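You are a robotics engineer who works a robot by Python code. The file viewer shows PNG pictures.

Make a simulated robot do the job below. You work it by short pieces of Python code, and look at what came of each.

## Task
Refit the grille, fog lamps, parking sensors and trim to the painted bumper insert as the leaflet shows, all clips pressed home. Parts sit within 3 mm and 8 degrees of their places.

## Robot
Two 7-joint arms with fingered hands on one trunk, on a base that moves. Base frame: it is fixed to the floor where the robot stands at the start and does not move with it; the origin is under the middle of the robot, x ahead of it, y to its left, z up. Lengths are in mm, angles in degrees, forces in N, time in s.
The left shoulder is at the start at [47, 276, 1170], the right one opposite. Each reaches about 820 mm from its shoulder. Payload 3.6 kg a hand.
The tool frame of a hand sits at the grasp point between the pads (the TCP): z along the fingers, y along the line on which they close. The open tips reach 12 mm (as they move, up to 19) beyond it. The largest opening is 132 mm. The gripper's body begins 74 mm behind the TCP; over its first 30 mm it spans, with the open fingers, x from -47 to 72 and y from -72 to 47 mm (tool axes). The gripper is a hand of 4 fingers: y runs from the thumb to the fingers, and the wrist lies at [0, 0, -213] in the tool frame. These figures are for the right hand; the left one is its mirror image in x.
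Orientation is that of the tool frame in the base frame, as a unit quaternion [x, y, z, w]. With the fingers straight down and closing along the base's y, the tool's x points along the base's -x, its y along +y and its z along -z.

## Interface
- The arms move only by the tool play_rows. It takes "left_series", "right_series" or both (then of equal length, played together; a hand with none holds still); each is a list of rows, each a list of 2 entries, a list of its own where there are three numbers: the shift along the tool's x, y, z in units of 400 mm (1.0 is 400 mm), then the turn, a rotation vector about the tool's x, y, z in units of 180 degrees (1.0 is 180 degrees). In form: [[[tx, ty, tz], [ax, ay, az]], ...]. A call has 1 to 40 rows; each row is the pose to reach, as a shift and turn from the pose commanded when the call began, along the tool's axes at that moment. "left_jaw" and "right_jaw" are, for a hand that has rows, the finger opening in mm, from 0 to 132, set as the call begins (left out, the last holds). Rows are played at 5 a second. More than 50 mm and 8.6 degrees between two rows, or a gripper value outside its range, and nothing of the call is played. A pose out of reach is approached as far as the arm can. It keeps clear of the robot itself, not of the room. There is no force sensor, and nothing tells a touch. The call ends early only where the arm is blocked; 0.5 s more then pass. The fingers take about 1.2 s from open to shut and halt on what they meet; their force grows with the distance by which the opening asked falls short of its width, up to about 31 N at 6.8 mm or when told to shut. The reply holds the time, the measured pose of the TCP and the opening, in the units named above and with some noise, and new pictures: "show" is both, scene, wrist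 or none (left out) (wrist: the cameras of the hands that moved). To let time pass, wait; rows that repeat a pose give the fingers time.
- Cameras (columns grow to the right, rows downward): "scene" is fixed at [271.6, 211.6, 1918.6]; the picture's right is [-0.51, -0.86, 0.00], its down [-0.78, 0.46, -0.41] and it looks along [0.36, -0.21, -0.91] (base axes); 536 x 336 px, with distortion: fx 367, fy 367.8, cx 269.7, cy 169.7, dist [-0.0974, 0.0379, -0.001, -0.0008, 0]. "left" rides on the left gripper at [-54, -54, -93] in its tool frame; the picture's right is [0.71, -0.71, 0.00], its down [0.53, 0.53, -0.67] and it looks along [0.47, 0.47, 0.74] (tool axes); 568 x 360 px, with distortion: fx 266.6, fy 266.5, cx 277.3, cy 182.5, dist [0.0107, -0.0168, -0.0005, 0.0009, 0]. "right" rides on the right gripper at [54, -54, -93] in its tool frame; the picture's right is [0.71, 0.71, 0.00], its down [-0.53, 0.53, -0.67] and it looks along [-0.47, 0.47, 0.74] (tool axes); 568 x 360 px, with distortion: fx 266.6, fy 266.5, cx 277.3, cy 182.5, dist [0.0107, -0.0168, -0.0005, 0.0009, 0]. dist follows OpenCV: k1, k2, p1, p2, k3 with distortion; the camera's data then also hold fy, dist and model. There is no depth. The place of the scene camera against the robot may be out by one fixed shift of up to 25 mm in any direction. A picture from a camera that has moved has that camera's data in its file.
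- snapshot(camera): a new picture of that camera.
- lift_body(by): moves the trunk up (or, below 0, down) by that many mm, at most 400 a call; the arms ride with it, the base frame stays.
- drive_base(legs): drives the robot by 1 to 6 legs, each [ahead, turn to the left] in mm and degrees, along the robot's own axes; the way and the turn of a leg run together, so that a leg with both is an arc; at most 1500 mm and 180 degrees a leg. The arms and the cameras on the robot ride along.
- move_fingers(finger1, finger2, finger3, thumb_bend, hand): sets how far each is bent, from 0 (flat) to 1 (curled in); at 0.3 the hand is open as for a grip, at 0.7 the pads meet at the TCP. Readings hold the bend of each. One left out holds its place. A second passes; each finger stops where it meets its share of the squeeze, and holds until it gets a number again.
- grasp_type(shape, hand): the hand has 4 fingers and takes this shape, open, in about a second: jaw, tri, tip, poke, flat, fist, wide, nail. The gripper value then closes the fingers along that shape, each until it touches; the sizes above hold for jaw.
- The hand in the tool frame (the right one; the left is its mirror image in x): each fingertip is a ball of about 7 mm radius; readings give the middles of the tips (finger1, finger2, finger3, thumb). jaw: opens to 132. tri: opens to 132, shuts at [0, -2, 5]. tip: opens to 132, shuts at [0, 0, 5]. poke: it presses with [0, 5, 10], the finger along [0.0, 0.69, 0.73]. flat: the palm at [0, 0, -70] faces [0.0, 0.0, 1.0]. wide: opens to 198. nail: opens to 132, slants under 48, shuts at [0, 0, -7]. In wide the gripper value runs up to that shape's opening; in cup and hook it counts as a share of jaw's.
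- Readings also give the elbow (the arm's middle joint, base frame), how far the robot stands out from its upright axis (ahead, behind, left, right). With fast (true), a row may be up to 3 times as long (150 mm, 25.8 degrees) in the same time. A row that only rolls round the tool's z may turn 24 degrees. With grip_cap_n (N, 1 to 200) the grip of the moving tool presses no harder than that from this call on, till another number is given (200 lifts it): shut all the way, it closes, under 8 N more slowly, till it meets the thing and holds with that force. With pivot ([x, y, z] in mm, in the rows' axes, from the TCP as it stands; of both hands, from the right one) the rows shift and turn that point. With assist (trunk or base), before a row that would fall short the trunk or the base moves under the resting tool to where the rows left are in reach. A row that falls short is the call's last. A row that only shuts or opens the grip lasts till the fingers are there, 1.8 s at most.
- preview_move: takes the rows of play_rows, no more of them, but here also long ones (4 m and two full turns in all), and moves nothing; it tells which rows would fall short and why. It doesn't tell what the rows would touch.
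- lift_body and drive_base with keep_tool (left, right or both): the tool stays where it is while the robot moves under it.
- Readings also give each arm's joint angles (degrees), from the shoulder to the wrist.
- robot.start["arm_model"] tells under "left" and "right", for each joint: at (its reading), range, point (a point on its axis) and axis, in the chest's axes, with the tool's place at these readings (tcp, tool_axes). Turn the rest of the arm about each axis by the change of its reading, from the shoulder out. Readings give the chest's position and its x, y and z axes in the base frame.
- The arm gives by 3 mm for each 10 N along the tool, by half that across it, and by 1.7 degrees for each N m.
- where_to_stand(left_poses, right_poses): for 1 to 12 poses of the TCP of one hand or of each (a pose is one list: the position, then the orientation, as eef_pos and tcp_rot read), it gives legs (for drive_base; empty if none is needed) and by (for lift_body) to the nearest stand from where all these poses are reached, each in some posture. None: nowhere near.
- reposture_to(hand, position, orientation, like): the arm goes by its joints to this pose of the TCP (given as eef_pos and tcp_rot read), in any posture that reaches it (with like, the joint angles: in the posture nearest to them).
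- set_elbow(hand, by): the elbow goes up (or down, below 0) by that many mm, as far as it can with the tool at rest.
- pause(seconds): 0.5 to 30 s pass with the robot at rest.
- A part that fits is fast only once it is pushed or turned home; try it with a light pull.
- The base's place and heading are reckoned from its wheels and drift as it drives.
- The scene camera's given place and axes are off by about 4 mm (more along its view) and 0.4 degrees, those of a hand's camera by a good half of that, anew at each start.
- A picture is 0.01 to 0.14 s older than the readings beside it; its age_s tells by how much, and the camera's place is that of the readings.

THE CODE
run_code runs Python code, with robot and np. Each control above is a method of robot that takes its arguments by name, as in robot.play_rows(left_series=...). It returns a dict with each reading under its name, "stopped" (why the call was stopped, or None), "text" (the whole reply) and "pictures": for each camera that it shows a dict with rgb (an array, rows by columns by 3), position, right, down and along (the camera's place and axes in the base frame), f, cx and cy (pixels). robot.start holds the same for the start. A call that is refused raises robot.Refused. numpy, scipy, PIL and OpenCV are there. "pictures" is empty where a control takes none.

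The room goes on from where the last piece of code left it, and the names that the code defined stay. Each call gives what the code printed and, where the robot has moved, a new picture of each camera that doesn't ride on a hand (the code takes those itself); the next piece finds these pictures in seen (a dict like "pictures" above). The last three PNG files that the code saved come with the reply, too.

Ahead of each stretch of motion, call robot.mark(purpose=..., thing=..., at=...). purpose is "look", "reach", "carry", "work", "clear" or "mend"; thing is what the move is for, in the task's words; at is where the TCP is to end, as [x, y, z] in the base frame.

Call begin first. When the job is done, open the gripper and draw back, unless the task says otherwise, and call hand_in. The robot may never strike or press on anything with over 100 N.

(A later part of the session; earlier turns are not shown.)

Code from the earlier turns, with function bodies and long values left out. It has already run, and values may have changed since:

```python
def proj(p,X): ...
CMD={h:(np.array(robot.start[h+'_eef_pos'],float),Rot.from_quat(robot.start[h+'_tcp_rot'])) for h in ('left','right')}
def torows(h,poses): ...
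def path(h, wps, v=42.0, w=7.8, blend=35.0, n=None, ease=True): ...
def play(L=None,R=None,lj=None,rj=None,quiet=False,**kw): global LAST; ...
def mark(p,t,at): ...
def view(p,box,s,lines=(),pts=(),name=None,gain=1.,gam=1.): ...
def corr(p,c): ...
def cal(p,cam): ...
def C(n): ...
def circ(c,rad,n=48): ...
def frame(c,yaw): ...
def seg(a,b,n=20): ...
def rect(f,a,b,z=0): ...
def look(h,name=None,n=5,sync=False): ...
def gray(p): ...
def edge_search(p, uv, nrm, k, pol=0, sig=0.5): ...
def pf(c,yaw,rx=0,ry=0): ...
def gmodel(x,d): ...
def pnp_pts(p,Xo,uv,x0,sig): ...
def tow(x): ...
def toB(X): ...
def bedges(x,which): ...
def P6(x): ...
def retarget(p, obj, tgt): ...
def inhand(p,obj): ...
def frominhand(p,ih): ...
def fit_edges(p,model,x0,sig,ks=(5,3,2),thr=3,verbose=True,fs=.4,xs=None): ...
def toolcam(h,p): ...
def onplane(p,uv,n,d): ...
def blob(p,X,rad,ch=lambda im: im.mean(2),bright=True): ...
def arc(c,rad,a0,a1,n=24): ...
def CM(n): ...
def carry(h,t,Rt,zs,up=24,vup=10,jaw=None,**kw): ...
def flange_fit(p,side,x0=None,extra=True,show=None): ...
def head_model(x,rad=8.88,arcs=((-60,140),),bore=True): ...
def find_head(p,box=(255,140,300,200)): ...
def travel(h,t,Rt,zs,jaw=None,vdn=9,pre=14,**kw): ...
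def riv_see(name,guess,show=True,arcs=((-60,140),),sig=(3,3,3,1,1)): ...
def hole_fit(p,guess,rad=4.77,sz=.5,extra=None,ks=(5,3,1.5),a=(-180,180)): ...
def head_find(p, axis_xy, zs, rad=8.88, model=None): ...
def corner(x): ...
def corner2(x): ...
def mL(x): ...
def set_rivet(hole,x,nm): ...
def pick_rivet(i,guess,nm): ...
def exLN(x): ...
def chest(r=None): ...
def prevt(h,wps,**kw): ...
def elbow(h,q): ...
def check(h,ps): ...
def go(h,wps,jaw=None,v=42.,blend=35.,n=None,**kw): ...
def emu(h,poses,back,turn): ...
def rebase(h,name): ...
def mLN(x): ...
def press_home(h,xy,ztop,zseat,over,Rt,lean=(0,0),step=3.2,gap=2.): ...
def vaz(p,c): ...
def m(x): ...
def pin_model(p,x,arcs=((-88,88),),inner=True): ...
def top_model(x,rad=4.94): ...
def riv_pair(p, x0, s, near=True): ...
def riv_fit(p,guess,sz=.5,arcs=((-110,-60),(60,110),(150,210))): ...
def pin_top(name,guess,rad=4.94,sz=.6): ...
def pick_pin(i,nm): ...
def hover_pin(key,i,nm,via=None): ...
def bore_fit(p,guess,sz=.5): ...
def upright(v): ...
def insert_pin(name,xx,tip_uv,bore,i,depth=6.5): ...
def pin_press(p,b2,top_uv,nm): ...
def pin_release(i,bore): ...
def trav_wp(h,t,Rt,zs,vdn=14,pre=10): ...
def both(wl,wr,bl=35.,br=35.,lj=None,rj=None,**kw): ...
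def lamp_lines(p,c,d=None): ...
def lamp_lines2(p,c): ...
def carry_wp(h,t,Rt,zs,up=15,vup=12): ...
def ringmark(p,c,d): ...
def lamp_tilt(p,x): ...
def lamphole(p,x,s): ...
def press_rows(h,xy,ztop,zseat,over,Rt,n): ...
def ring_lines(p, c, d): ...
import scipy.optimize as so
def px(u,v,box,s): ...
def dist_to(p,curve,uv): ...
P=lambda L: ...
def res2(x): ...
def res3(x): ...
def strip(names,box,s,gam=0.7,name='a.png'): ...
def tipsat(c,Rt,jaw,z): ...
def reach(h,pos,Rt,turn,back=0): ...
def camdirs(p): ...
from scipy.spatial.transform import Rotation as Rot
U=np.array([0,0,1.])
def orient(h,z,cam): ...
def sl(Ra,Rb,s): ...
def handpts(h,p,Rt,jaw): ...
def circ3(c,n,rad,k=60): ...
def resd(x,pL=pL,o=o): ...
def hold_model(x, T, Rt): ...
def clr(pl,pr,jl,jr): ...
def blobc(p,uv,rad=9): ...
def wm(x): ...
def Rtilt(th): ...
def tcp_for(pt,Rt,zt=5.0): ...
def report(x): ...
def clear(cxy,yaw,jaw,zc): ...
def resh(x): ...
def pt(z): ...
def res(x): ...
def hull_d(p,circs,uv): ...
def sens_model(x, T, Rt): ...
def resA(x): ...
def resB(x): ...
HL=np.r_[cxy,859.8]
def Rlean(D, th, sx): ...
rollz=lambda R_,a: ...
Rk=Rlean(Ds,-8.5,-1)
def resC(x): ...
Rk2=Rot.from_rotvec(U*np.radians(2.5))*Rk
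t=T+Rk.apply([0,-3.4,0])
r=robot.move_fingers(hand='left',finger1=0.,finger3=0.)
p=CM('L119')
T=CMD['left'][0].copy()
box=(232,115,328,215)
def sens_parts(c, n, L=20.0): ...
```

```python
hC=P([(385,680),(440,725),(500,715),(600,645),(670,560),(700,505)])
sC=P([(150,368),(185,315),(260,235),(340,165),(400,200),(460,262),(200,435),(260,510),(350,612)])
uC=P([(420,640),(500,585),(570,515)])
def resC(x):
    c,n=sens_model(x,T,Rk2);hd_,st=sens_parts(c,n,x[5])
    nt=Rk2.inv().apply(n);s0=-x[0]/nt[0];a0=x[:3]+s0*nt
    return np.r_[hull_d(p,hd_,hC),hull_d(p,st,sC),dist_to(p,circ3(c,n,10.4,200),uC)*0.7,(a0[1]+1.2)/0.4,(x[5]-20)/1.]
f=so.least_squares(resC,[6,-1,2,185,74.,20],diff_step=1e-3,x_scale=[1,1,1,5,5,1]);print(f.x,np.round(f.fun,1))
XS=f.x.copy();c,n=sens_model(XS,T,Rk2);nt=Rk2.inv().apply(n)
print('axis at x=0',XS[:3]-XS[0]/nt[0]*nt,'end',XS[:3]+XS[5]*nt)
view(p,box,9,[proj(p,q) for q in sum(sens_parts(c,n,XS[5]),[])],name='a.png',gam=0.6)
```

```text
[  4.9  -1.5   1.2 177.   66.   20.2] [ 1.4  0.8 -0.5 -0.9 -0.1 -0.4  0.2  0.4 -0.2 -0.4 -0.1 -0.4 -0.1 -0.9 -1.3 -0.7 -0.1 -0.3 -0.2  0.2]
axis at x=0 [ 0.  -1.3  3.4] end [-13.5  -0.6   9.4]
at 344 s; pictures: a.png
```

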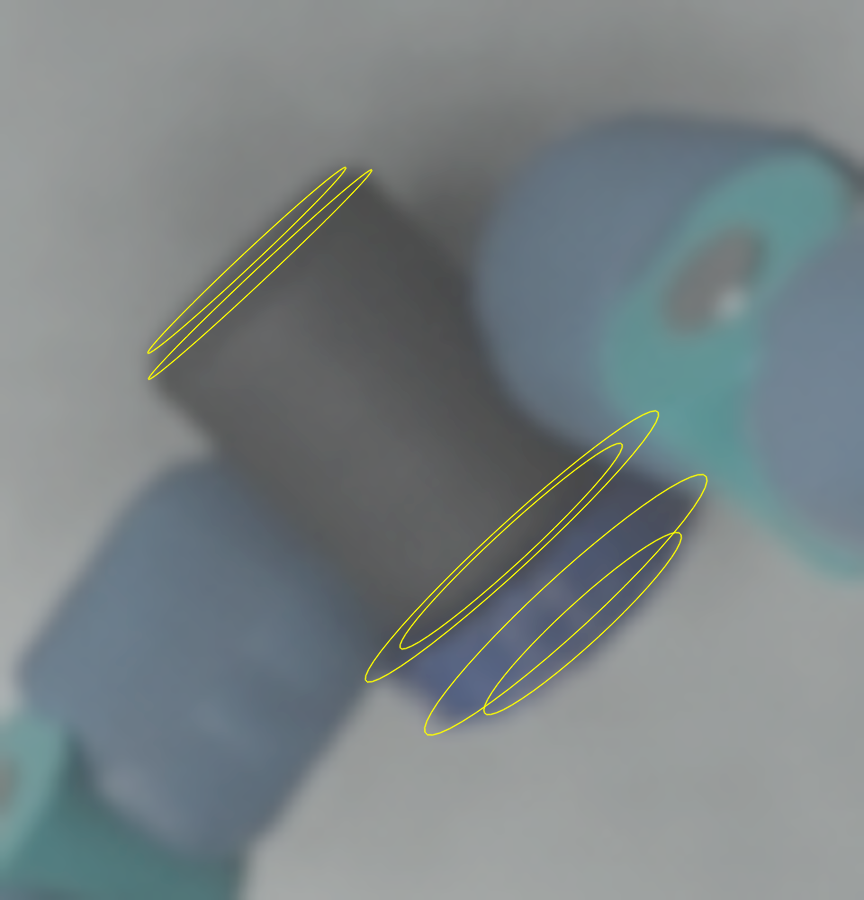

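```python
D=np.array([np.cos(np.radians(1)),np.sin(np.radians(1)),0]);E=np.cross(U,D)
RI=Rlean(D,48,-1)
PIN=np.array([0,-1.3,3.3])
def tcpP(pt,Rt): return np.array(pt)-Rt.apply(PIN)
HB=np.r_[HL[:2],861.8]
t=tcpP(HB+10*D+[0,0,72],RI)
mark('carry','parking sensor',tcpP(HB+[0,0,12],RI))
T=CMD['left'][0].copy()
Rm=Rlean(np.array([np.cos(np.radians(-40)),np.sin(np.radians(-40)),0]),12,-1)
w=[(T+[0,0,25],Rk2,12),(T+[0,15,95],Rlean(np.array([np.cos(np.radians(-85)),np.sin(np.radians(-85)),0]),-3,-1),28),(np.array([715.,-10.,955.]),Rm,30),(t+[0,-5,22],Rlean(D,42,-1),22),(t,RI,10)]
pl=path('left',w,w=6.5,blend=[5,30,40,10])
sp=lambda a,r_,z_:a[0]+a[1].apply([r_,0,z_])
for a in pl[::2]+pl[-1:]: print(np.round(a[0]),np.round(sp(a,-90,-2)),np.round(sp(a,90,-2)),np.round(a[0]+a[1].apply([-54,-54,-100])))
fin=tcpP(HB+[0,0,10],RI)
txt=robot.preview_move(left_series=torows('left',pl+[((t+fin)/2,RI),(fin,RI)]))['text'];print(len(pl),txt[:200])
```

```text
[ 745. -216.  829.] [ 739. -304.  845.] [ 752. -127.  818.] [ 689. -250.  936.]
[ 745. -213.  860.] [ 741. -302.  874.] [ 749. -124.  850.] [ 690. -251.  967.]
[ 745. -199.  913.] [ 753. -288.  920.] [ 737. -109.  910.] [ 695. -251. 1016.]
[ 737. -149.  928.] [ 764. -236.  929.] [711. -63. 932.] [ 704. -218. 1028.]
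[729. -98. 938.] [ 773. -176.  932.] [685. -20. 948.] [ 715. -178. 1034.]
[721. -47. 948.] [ 780. -114.  936.] [662.  20. 964.] [ 727. -133. 1039.]
[711.   1. 955.] [781. -52. 935.] [642.  53. 979.] [ 741.  -88. 1039.]
[699.  39. 956.] [774.  -0. 925.] [626.  77. 991.] [ 755.  -46. 1031.]
[687.  76. 957.] [763.  52. 914.] [ 614.   99. 1003.] [ 766.    0. 1020.]
[675. 113. 958.] [748. 105. 905.] [ 605.  122. 1013.] [ 773.   51. 1006.]
[668. 139. 950.] [734. 141. 889.] [ 604.  138. 1014.] [777.  87. 985.]
[668. 143. 936.] [729. 144. 870.] [ 609.  142. 1004.] [779.  91. 963.]
[668. 143. 936.] [729. 144. 870.] [ 609.  142. 1004.] [779.  91. 963.]
23 every row is in reach
left fingertips at the last pose, as now bent (base frame): [[710.0, 143.0, 812.0], [654.0, 154.0, 872.0], [600.0, 141.0, 942.0], [654.0, 128.0, 872.0]]
at 344 s; pictures: scene
```

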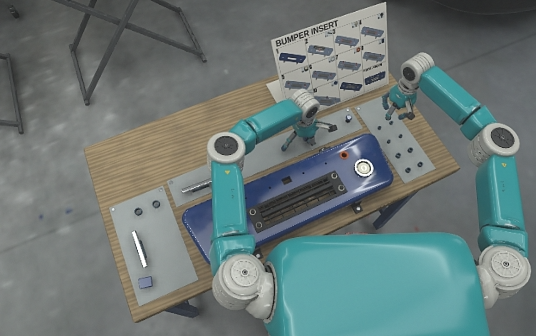

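```python
r=play(L=pl,grip_cap_n=10)
print(r['left_fingertips'],r['left_bend'],r['left_shape'])
look('left','L120');p=CM('L120');T=CMD['left'][0].copy()
c,n=sens_model(XS,T,RI)
view(p,(232,115,328,215),9,[proj(p,q) for q in sum(sens_parts(c,n,XS[5]),[])],name='a.png',gam=0.6)
view(p,(0,0,568,360),2,[proj(p,circ(HB,14.1))],name='b.png',gam=0.7)
```

```text
left t 348.9 at [666.2 143.9 935.7] err [-1.4  1.2 -0.3] rot [0.  0.2 0.2] w 71.0 q [ 73.  82. -82.  99. -43.  97. -31.]
[[-84.7, -0.2, -0.3], [0.2, 11.8, 2.3], [95.5, -0.1, -10.7], [0.2, -14.3, 3.8]] [0.17, 0.68, 0.06, 0.64] fingers
look left L120 cmd [667.6 142.7 936. ] cam-cmd [-1.2  1.5  1.9] [-0.03, 0.19, 0.19] eef-cmd [-1.4  1.2 -0.3] [0.05, 0.16, 0.23]
at 349 s; pictures: scene, a.png, b.png
```

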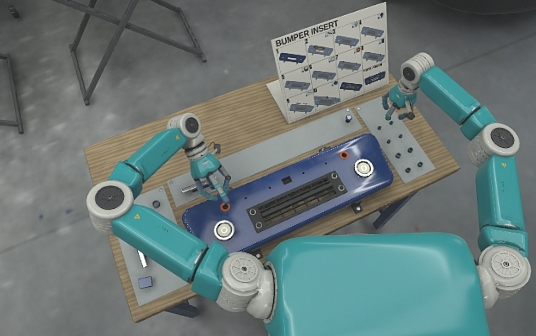

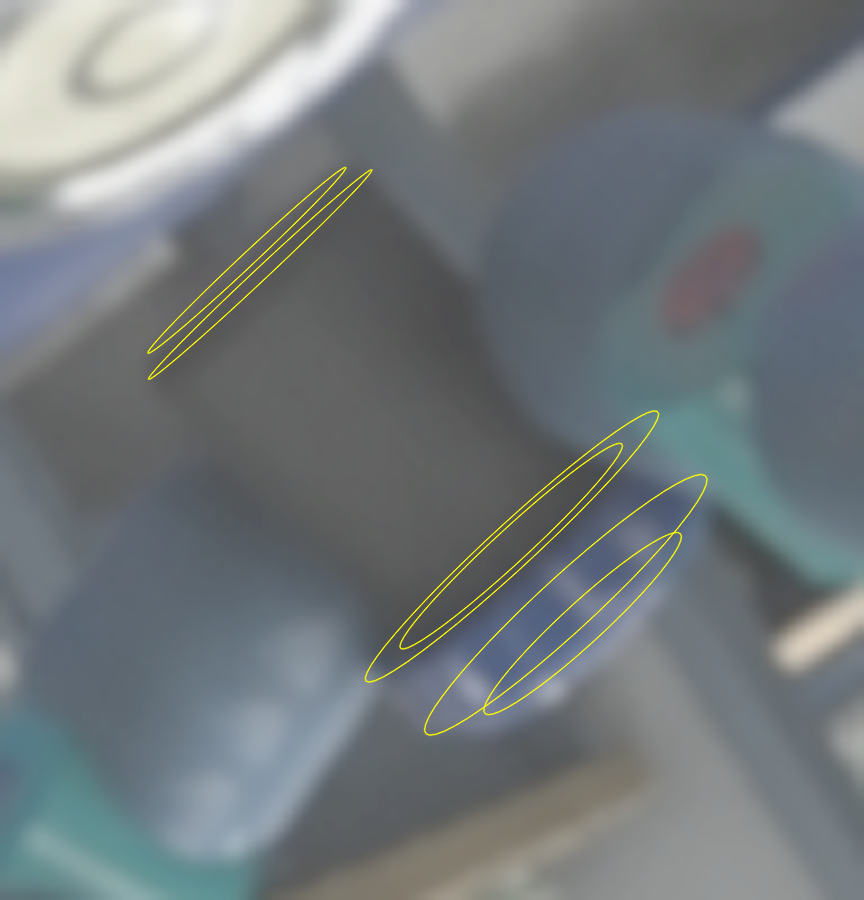

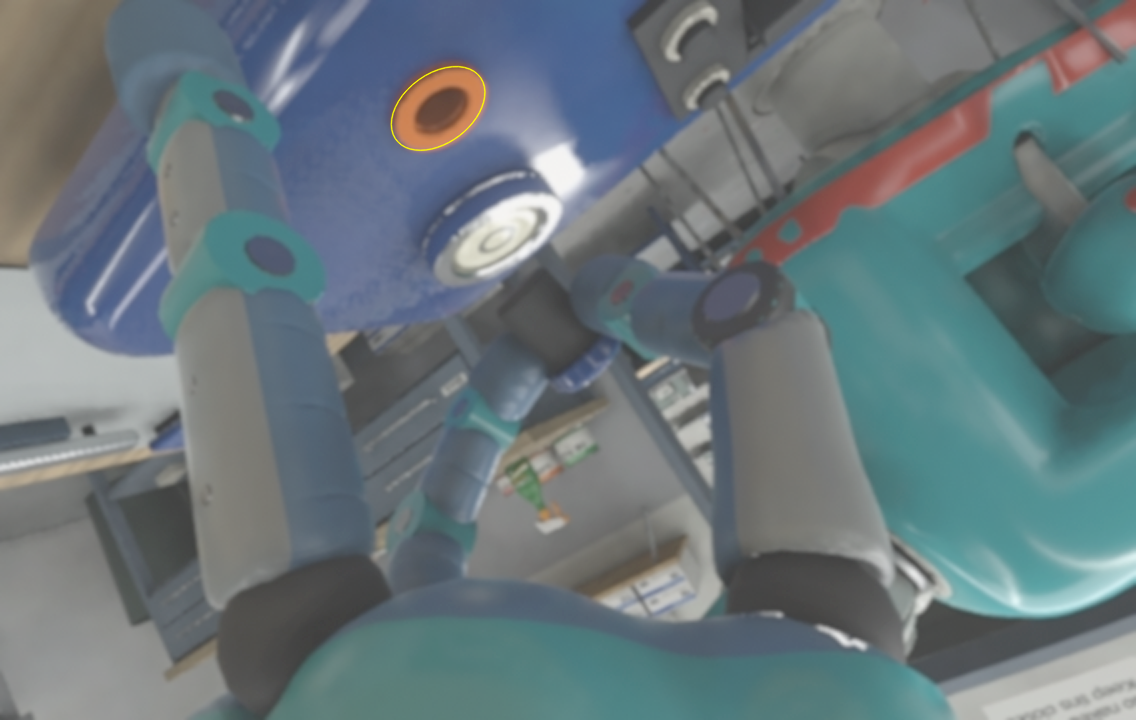

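```python
r=robot.move_fingers(hand='left',finger1=0.);LAST=r
print(r['left_fingertips'],r['left_bend'],r['stopped'])
look('left','L121');p=CM('L121')
view(p,(0,0,568,360),2,[proj(p,circ(HB,14.1))],name='b.png',gam=0.7)
```

```text
[[-89.1, 0.4, -2.3], [0.2, 11.8, 2.3], [97.3, -0.7, -11.6], [0.2, -14.3, 3.8]] [0.13, 0.68, 0.05, 0.64] None
look left L121 cmd [667.6 142.7 936. ] cam-cmd [-1.4  1.3  2.1] [-0.04, 0.1, 0.14] eef-cmd [-1.7  1.  -0. ] [-0.05, 0.16, 0.02]
at 350 s; pictures: scene, b.png
```

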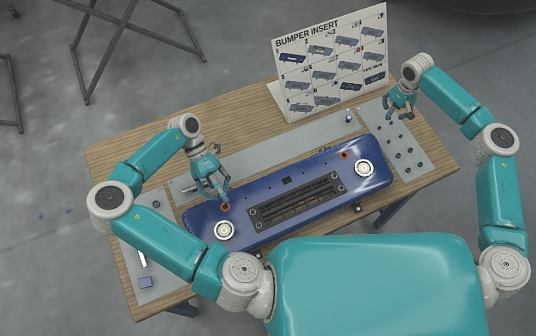

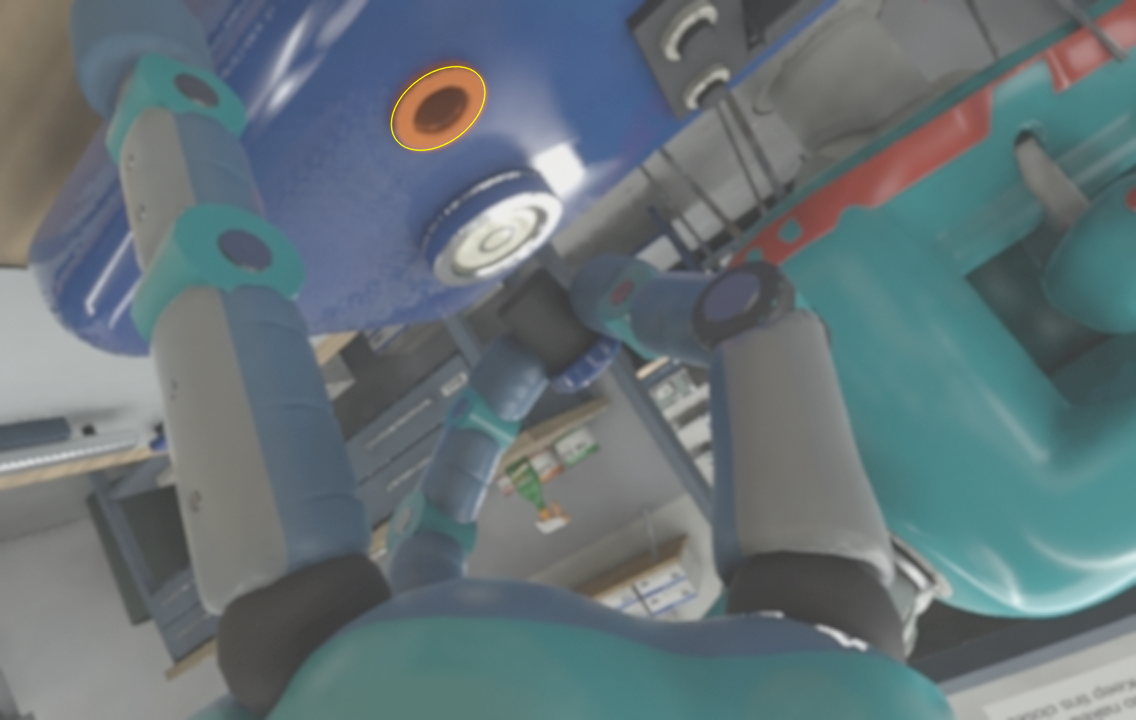

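```python
c0,n0=sens_model(XS,np.zeros(3),RI);endo=c0+XS[5]*n0;print(endo,n0,np.degrees(np.arccos(-n0[2])))
t=HB+[0,0,8]-endo
w=[(t+6*D+[0,0,22],RI,12),(t+1.5*D+[0,0,6],RI,7),(t,RI,4)]
r=go('left',w,blend=[4,2])
print(r['left_fingertips'])
look('left','L122');p=CM('L122');T=CMD['left'][0].copy()
c,n=sens_model(XS,T,RI)
view(p,(215,95,325,205),9,[proj(p,q) for q in sum(sens_parts(c,n,XS[5]),[])]+[proj(p,circ(HB,14.1)),proj(p,circ(HB,8.4))],name='a.png',gam=0.6)
view(p,(215,95,325,205),9,[],name='b.png',gam=0.6)
```

```text
[  2.1  -0.5 -16.4] [ 0.3  0.1 -1. ] 18.13032553527082
left t 351.8 at [651.4 140.3 885.8] err [-1.7 -1.4 -0.4] rot [-0.   0.2  0. ] w 75.2 q [ 69.  80. -85. 101. -46.  90. -33.]
[[-89.1, 0.4, -2.3], [0.2, 11.8, 2.3], [97.3, -0.7, -11.6], [0.2, -14.3, 3.8]]
look left L122 cmd [653.1 141.7 886.2] cam-cmd [-0.6 -0.6  2.2] [0.02, 0.06, 0.13] eef-cmd [-1.7 -1.4 -0.4] [-0.05, 0.16, 0.02]
at 352 s; pictures: scene, a.png, b.png
```

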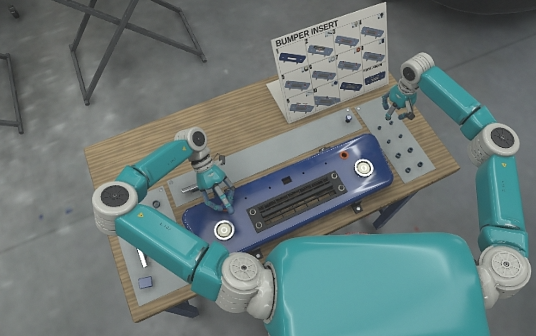

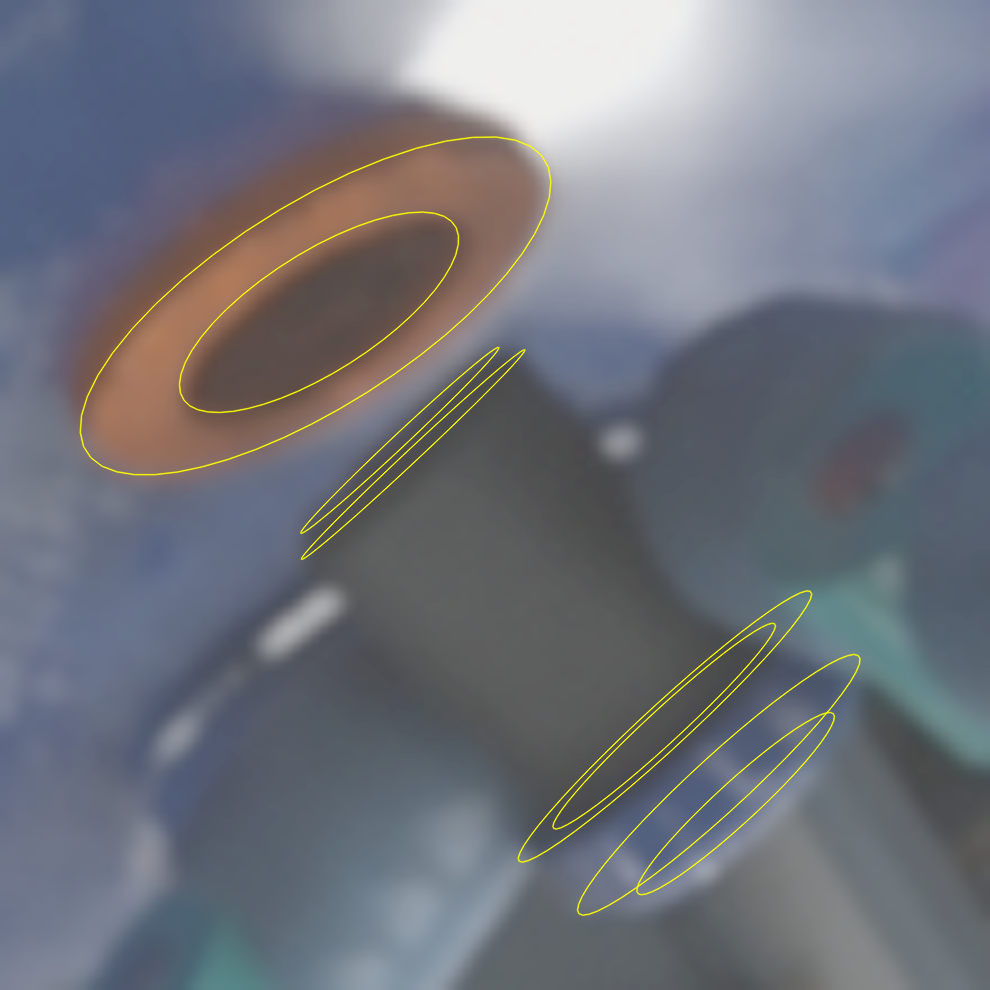

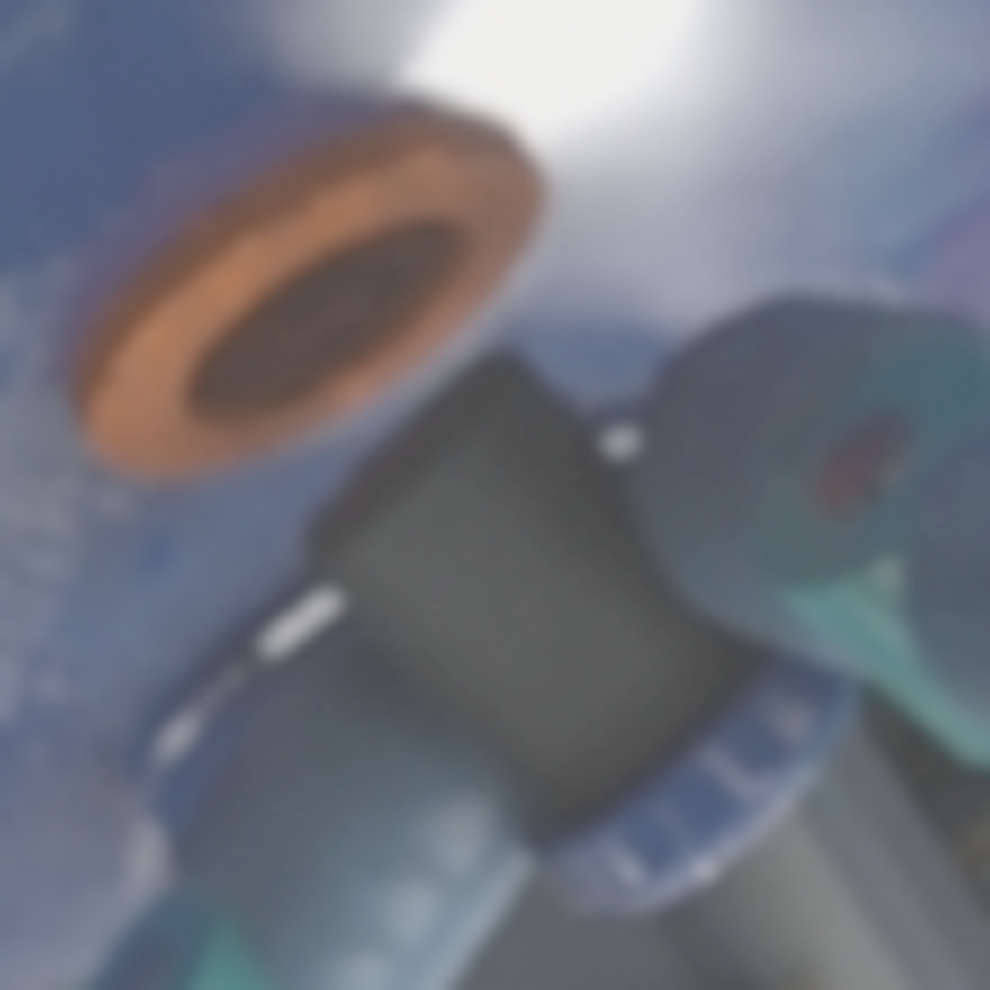

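```python
def pe(e,z): return (HB+e*D+[0,0,z+0.4]-endo,RI)
r=play(L=[pe(0.7,4),pe(1,1),pe(1.1,-1.5),pe(1.2,-3.3)])
print(r['left_fingertips'])
look('left','L123');p=CM('L123');T=CMD['left'][0].copy()
c,n=sens_model(XS,T,RI)
view(p,(225,105,325,205),9,[proj(p,q) for q in sum(sens_parts(c,n,XS[5]),[])]+[proj(p,circ(HB,14.1)),proj(p,circ(HB,8.4))],name='a.png',gam=0.6)
view(p,(225,105,325,205),9,[],name='b.png',gam=0.6)
```

```text
left t 352.9 at [652.9 141.  874.9] err [-1.4 -0.8 -0.4] rot [-0.1  0.2  0.2] w 75.2 q [ 68.  79. -85. 100. -47.  90. -34.]
[[-89.1, 0.4, -2.3], [0.2, 11.8, 2.3], [97.3, -0.7, -11.6], [0.2, -14.3, 3.8]]
look left L123 cmd [654.3 141.8 875.3] cam-cmd [-0.1  0.2  1.6] [-0.06, 0.09, 0.07] eef-cmd [-1.4 -0.8 -0.4] [-0.11, 0.16, 0.18]
at 353 s; pictures: scene, a.png, b.png
```

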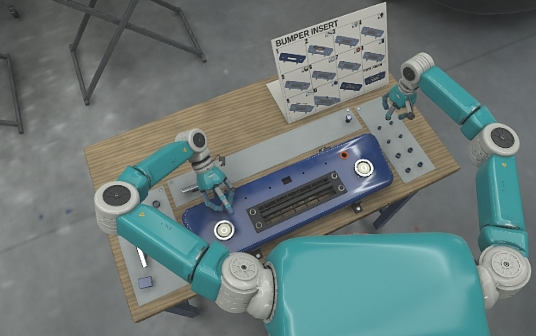

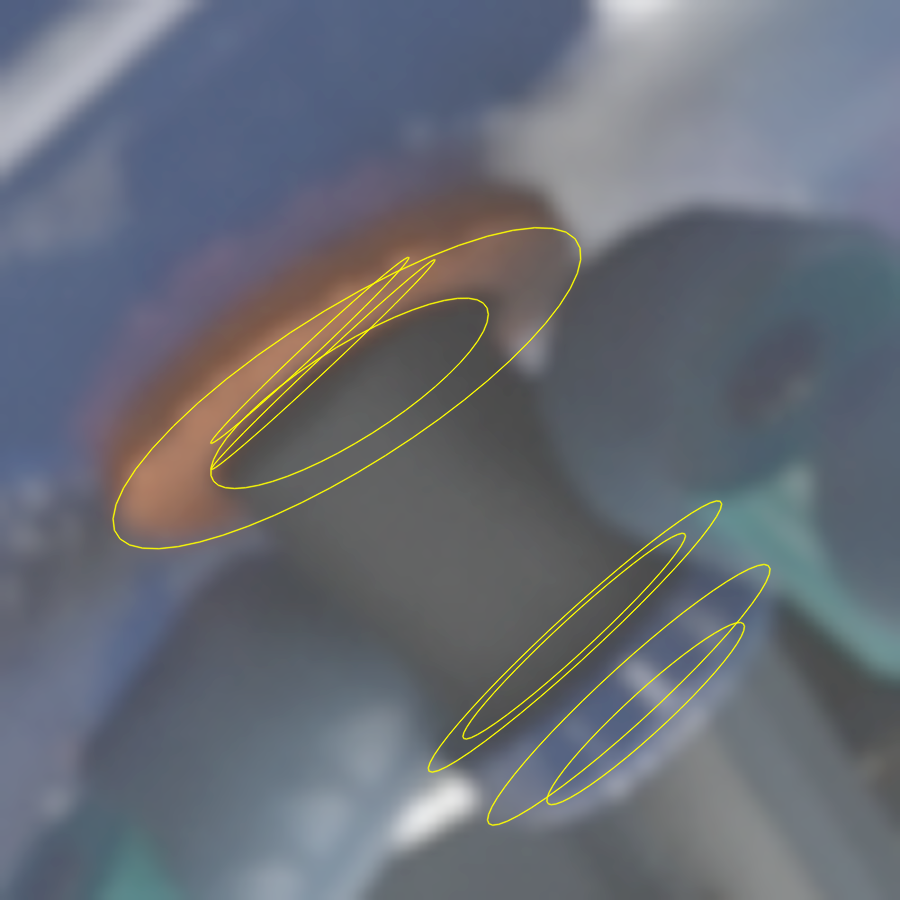

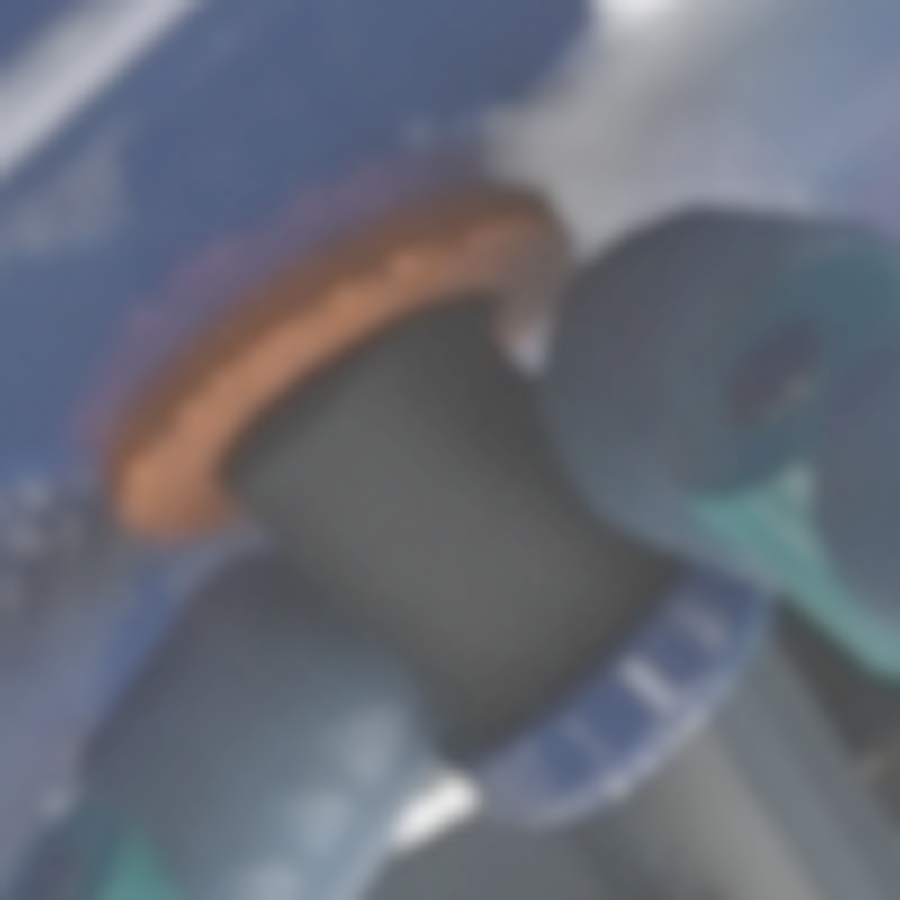

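```python
r=play(L=[pe(2.4,-4.3),pe(3.7,-5.2)])
look('left','L124')
r=play(L=[pe(3.7,-5.2)]*2,lj=36,grip_cap_n=20)
print(r['left_fingertips'])
look('left','L125')
strip(['L124','L125'],(225,95,325,205),6,gam=0.6,name='b.png')
```

```text
left t 353.5 at [656.1 141.8 873.6] err [-0.7 -0.   0.2] rot [-0.   0.2  0. ] w 75.1 q [ 68.  79. -85.  99. -47.  90. -35.]
look left L124 cmd [656.8 141.8 873.4] cam-cmd [-1.3  0.9  2.6] [-0.08, 0.18, 0.09] eef-cmd [-0.7 -0.   0.2] [-0.05, 0.16, 0.02]
left t 354.9 at [655.6 142.6 874.3] err [-1.2  0.8  0.9] rot [0.  0.1 0.1] w 36.2 q [ 68.  79. -85.  99. -47.  90. -35.]
[[-93.3, -0.9, -7.2], [0.2, 24.2, 4.7], [95.2, 0.3, -8.3], [-0.5, -25.0, 4.7]]
look left L125 cmd [656.8 141.8 873.4] cam-cmd [-0.   0.4  2.7] [-0.01, 0.08, 0.06] eef-cmd [-1.2  0.8  0.9] [0.0, 0.05, 0.13]
at 355 s; pictures: scene, b.png
```

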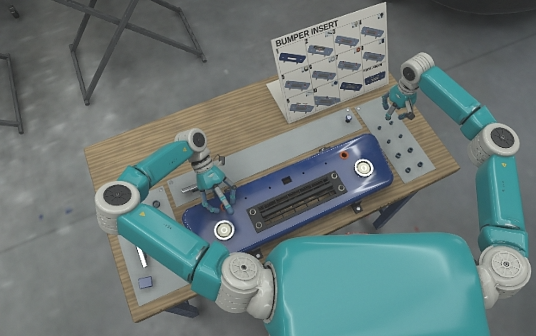

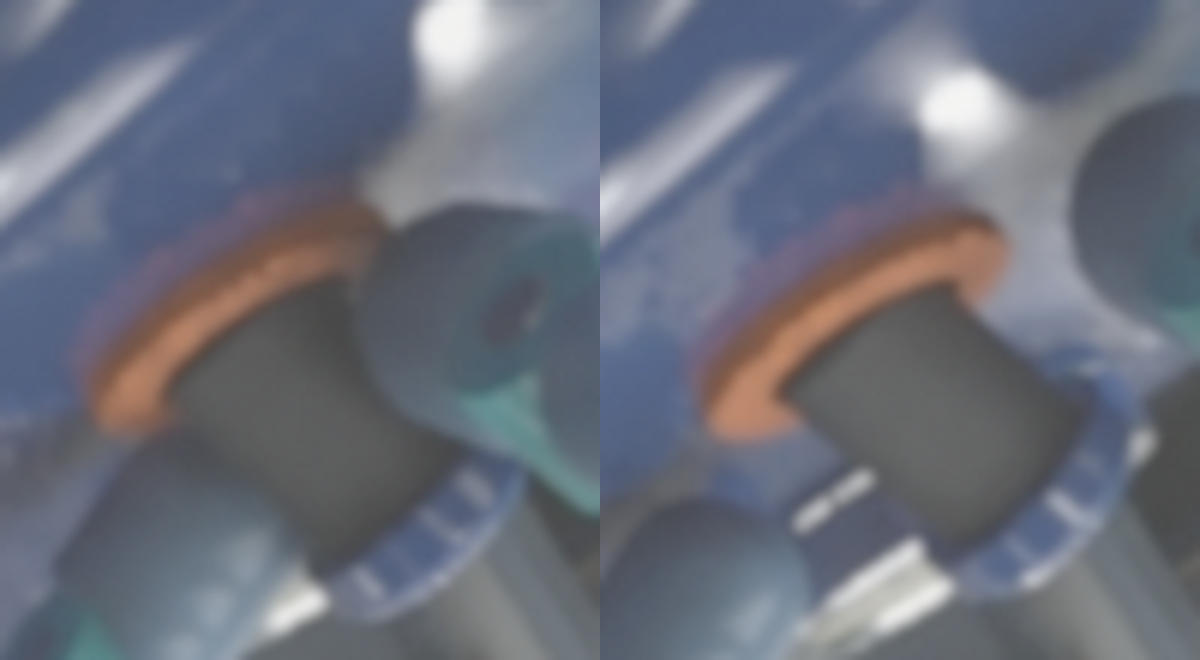

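```python
p=CM('L125');T=CMD['left'][0].copy()
box=(225,95,325,205);s=6
fo=P([(700-600,425),(740-600,443),(1010-600,260),(995-600,225)])
hC=P([(950-600,575),(985-600,602),(1060-600,565),(1125-600,480),(1143-600,410),(1115-600,365),(1080-600,350)])
sC=P([(800-600,420),(850-600,467),(900-600,515),(965-600,300),(1000-600,335),(1030-600,365)])
def wsens(x):
    n=np.r_[np.tan(np.radians(x[0]))*D[:2]+np.tan(np.radians(x[1]))*E[:2],-1.];n/=np.linalg.norm(n)
    q=HB+x[3]*D+x[4]*E+[0,0,x[5]]
    return q-x[2]*n,n
def resW(x):
    c,n=wsens(x);hd_,st=sens_parts(c,n,20.)
    return np.r_[hull_d(p,hd_,hC),hull_d(p,st,sC),dist_to(p,circ(HB+x[3]*D+x[4]*E+[0,0,x[5]],14.0,200),fo),x[3]/0.7,x[4]/0.7,x[5]/0.7]
f=so.least_squares(resW,[12,0,13,0,0,0.],diff_step=1e-3,x_scale=[5,5,1,1,1,1]);print(f.x,np.round(f.fun,1))
XW=f.x.copy();c,n=wsens(XW);top=c-5.6*n;print('top',top-HB)
view(p,box,9,[proj(p,q) for q in sum(sens_parts(c,n),[])],name='a.png',gam=0.6)
```

```text
[41.5  0.  17.7  0.9 -0.3  0.1] [-0.5 -1.7  0.3  0.5 -1.8 -3.  -2.3  0.3 -0.9 -2.3  0.2  0.8  1.3  0.6  0.5  0.4  1.2  1.3 -0.4  0.1]
top [-14.6  -0.5  17.5]
at 355 s; pictures: a.png
```

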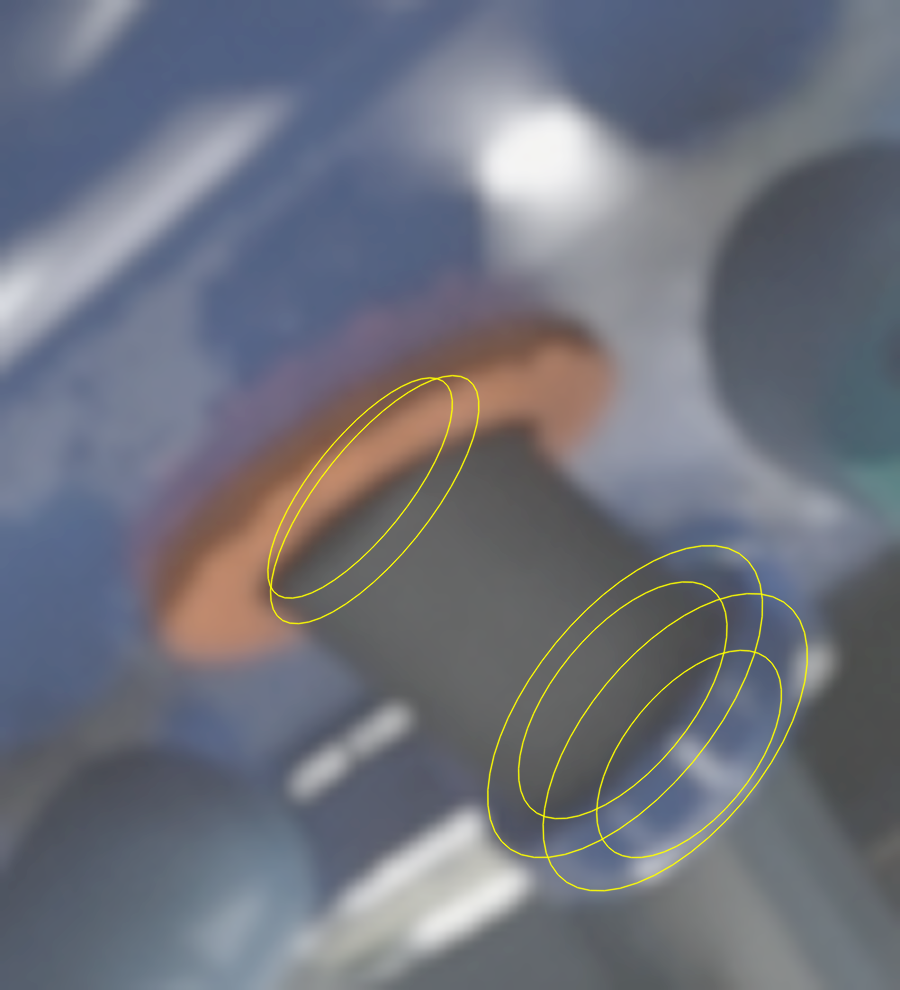

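```python
uC=P([(985-600,553),(1045-600,490),(1080-600,425)])
def resW(x):
    x=x-100
    c,n=wsens(x);hd_,st=sens_parts(c,n,20.)
    return np.r_[hull_d(p,hd_,hC),hull_d(p,st,sC),dist_to(p,circ3(c,n,10.4,200),uC)*0.5,dist_to(p,circ(HB+x[3]*D+x[4]*E+[0,0,x[5]],14.0,200),fo),x[3]/0.7,x[4]/0.7,x[5]/0.7]
for x0 in ([12,5,13,0,0,0.],[30,-5,16,0,0,0.],[0,15,12,0,0,0.]):
    f=so.least_squares(resW,np.array(x0)+100,diff_step=2e-3,x_scale=[5,5,1,1,1,1]);print(f.x-100,round(f.cost,1))
print(np.round(f.fun,1))
XW=f.x-100;c,n=wsens(XW);top=c-5.6*n;print('top',top-HB)
view(p,box,9,[proj(p,q) for q in sum(sens_parts(c,n),[])],name='a.png',gam=0.6)
```

```text
[-3.4 21.  16.7  0.2  0.3 -0.2] 9.7
[30.7  8.7 16.6  0.9  0.   0.1] 13.8
[-3.4 20.9 16.7  0.2  0.3 -0.2] 9.7
[ 2.   0.4 -0.7 -0.6  0.  -0.8 -0.4  0.5 -0.1 -0.9  0.3  1.4  2.4  0.1  0.3  0.8  0.6  0.4  0.7  1.7  0.3  0.4 -0.2]
top [ 1.5 -7.7 20.7]
at 355 s; pictures: a.png
```

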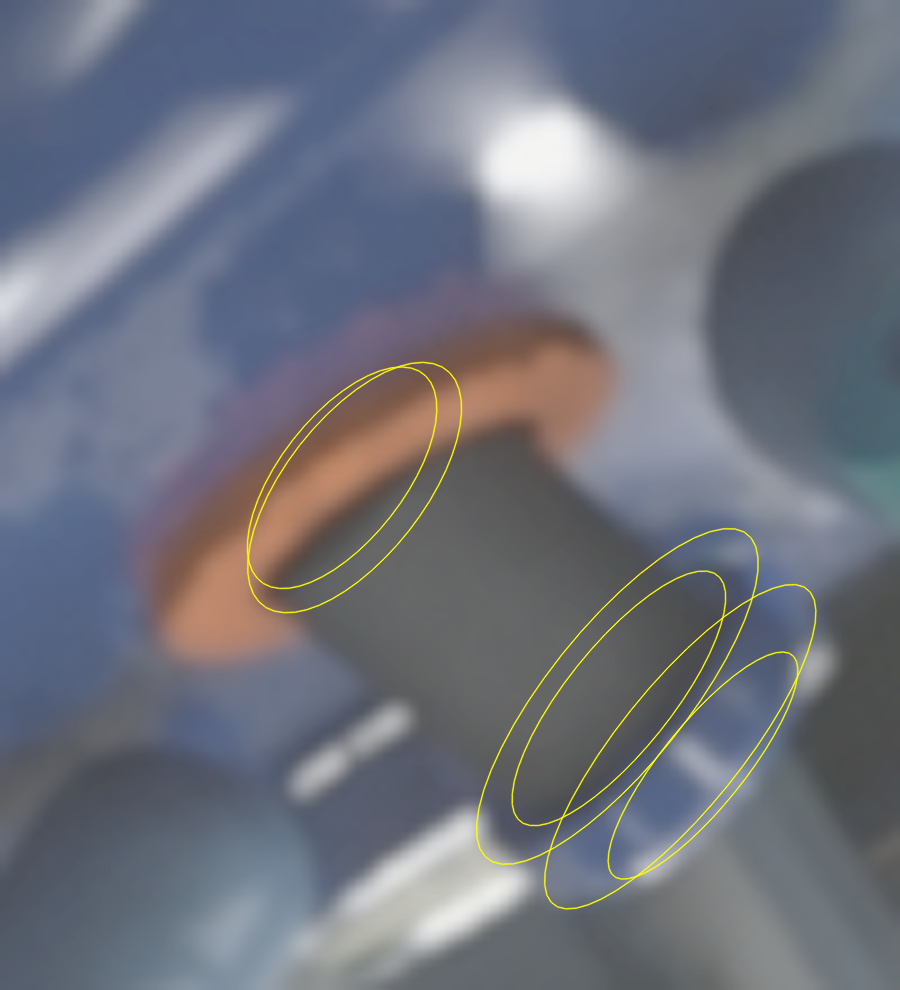

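```python
RV=Rlean(D,0,-1)
T=CMD['left'][0].copy()
t=np.r_[HB[:2]-4*D[:2],912.]
mark('mend','parking sensor',np.r_[HB[:2],890.])
w=[(T+3*D+[0,0,16],RI,8),(T+5*D+[0,0,40],Rlean(D,34,-1),12),(t,RV,8)]
pl=path('left',w,blend=[4,8])
print([np.round(sp(a,-95,-9)-HB).tolist() for a in pl])
r=play(L=pl)
r=robot.grasp_type(shape='jaw',hand='left');LAST=r
look('left','L126');p126=CM('L126')
view(p126,(225,70,325,170),9,[proj(p126,circ(HB,14.1))],name='a.png',gam=0.6)
```

```text
[[73.0, 2.0, -49.0], [74.0, 2.0, -42.0], [78.0, 2.0, -30.0], [85.0, 2.0, -10.0], [91.0, 2.0, 8.0], [94.0, 2.0, 19.0], [95.0, 2.0, 30.0], [94.0, 2.0, 42.0], [92.0, 2.0, 53.0], [91.0, 2.0, 59.0]]
left t 357.4 at [648.7 140.6 912.9] err [-2.4 -0.5  0.9] rot [0.1 0.1 0.1] w 36.2 q [ 77.  95. -79. 140. -87.  75.   2.]
look left L126 cmd [651.1 141.1 912. ] cam-cmd [-0.5 -0.   1.5] [0.05, 0.41, 0.12] eef-cmd [-2.3 -0.4  1.1] [0.11, 0.46, 0.15]
at 358 s; pictures: scene, a.png
```

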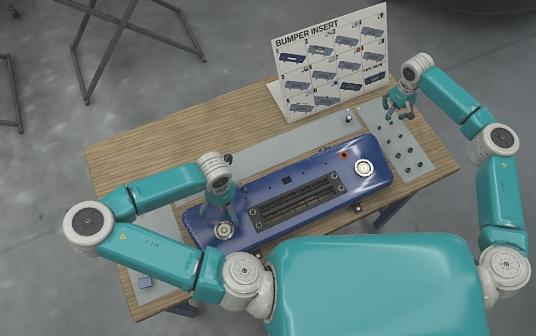

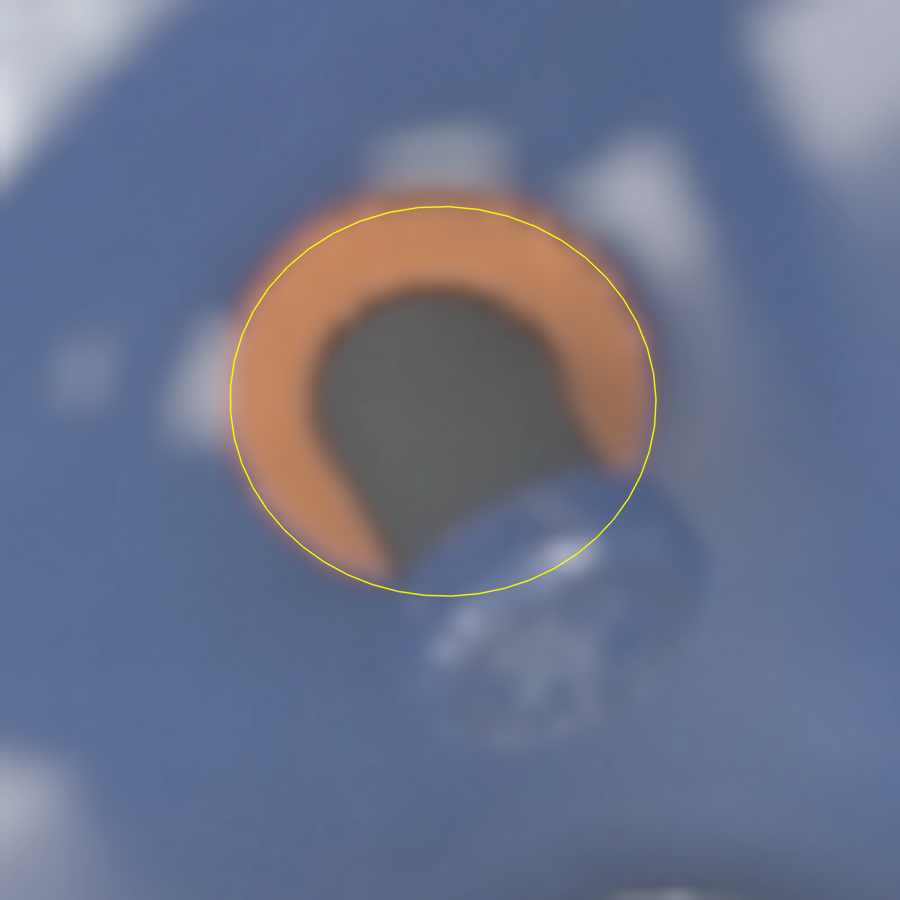

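```python
box=(225,70,325,170);s=9
h2=P([(405,590),(470,515),(580,465),(660,490),(710,565),(690,640),(600,725),(510,748),(435,715)])
s2=P([(335,465),(365,520),(392,570),(570,400),(595,455)])
b2=P([(308,395),(435,283),(345,318),(530,315)])
def resW2(x):
    x=x-100
    c,n=wsens(x);hd_,st=sens_parts(c,n,20.)
    d=np.r_[x[6:8],0];c2=HB+d+(c-HB-x[3]*D-x[4]*E-[0,0,x[5]])+x[8]*D+x[9]*E
    hd2,st2=sens_parts(c2,n,20.)
    return np.r_[hull_d(p,[q+x[8]*D+x[9]*E for q in hd_],hC),hull_d(p,[q+x[8]*D+x[9]*E for q in st],sC),dist_to(p,circ(HB+x[3]*D+x[4]*E+[0,0,x[5]],14.0,200),fo),x[3:6]/0.7,
        hull_d(p126,hd2,h2),hull_d(p126,st2,s2),dist_to(p126,circ(HB+d,8.4,200),b2),x[8:10]/0.8]
f=so.least_squares(resW2,np.array([28,5,16,0,0,0,0,0,0,0.])+100,diff_step=2e-3,x_scale=[5,5]+[1]*8);print(f.x-100,round(f.cost,1),np.round(f.fun,1))
x=f.x-100;c,n=wsens(x);HB2=HB+np.r_[x[6:8],0];c2=HB2+(c-HB-x[3]*D-x[4]*E-[0,0,x[5]])+x[8]*D+x[9]*E
print('underside',c2-HB2,'top',c2-5.6*n-HB2,'end',c2+20*n-HB2,'lean',np.degrees(np.arccos(-n[2])))
view(p126,box,9,[proj(p126,q) for q in sum(sens_parts(c2,n),[])],name='a.png',gam=0.6)
```

```text
[31.2  7.3 16.9  0.7 -0.4 -0.1  0.7  0.1  0.1  0.4] 18.1 [ 0.2 -0.7 -0.7 -0.7 -0.7 -2.4 -3.   0.7 -0.5 -1.8 -0.   0.8  1.5  0.9  0.9  0.4  0.8  1.  -0.5 -0.1 -0.5 -0.4 -0.1  1.7  0.6 -0.1 -0.9 -0.3  0.1  1.1  0.8
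  0.5 -0.1  1.1 -0.   0.3  0.   0.9  0.2  0.5]
underside [-8.5 -1.6 14.4] top [-11.4  -2.2  19.1] end [ 1.7  0.8 -2.6] lean 31.74876156539631
at 358 s; pictures: a.png
```

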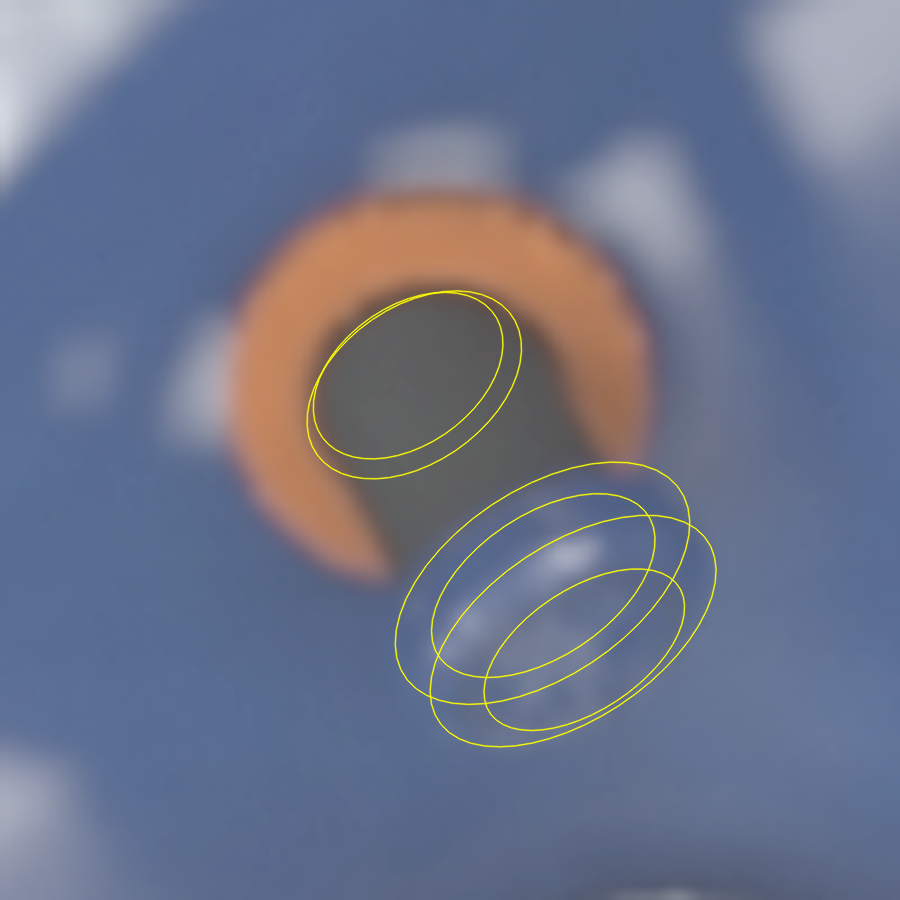

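```python
G=np.r_[n[:2],0]/np.linalg.norm(n[:2]);print(G)
RG_=Rlean(G,0,-1)
def pg(s,z): return (np.r_[(HB2+s*G)[:2],861.8+z+5.2],RG_)
w=[(pg(-4,38)[0],RG_,5),(pg(-3.6,16)[0],RG_,9),pg(-3.3,6.3)+(5,)]
r=go('left',w,jaw=42,blend=[2,3])
look('left','L127')
r=play(L=[pg(-3.0,6.3)]*2,lj=30)
print(r['left_fingertips'])
look('left','L128')
strip(['L127','L128'],(222,110,332,220),5,gam=0.6,name='b.png')
```

```text
[1.  0.2 0. ]
left t 360.2 at [650.7 140.6 872.4] err [-1.9  0.1 -0.9] rot [-0.1  0.1 -0. ] w 45.0 q [ 73.  92. -84. 139. -95.  70.  16.]
look left L127 cmd [652.6 140.5 873.3] cam-cmd [-0.1 -0.9  2.3] [-0.1, 0.13, -0.03] eef-cmd [-1.9  0.1 -0.9] [-0.13, 0.1, -0.02]
left t 361.8 at [650.6 140.6 872.5] err [-2.3 -0.  -0.8] rot [-0.1  0.1 -0. ] w 31.1 q [ 73.  92. -84. 139. -95.  70.  16.]
[[-22.0, -0.3, 5.6], [-0.1, 21.8, 4.5], [21.6, 0.3, 4.9], [0.9, -22.0, 4.8]]
look left L128 cmd [652.9 140.6 873.3] cam-cmd [-0.4 -0.9  2.3] [-0.11, 0.13, -0.03] eef-cmd [-2.3 -0.  -0.8] [-0.13, 0.1, -0.02]
at 362 s; pictures: scene, b.png
```

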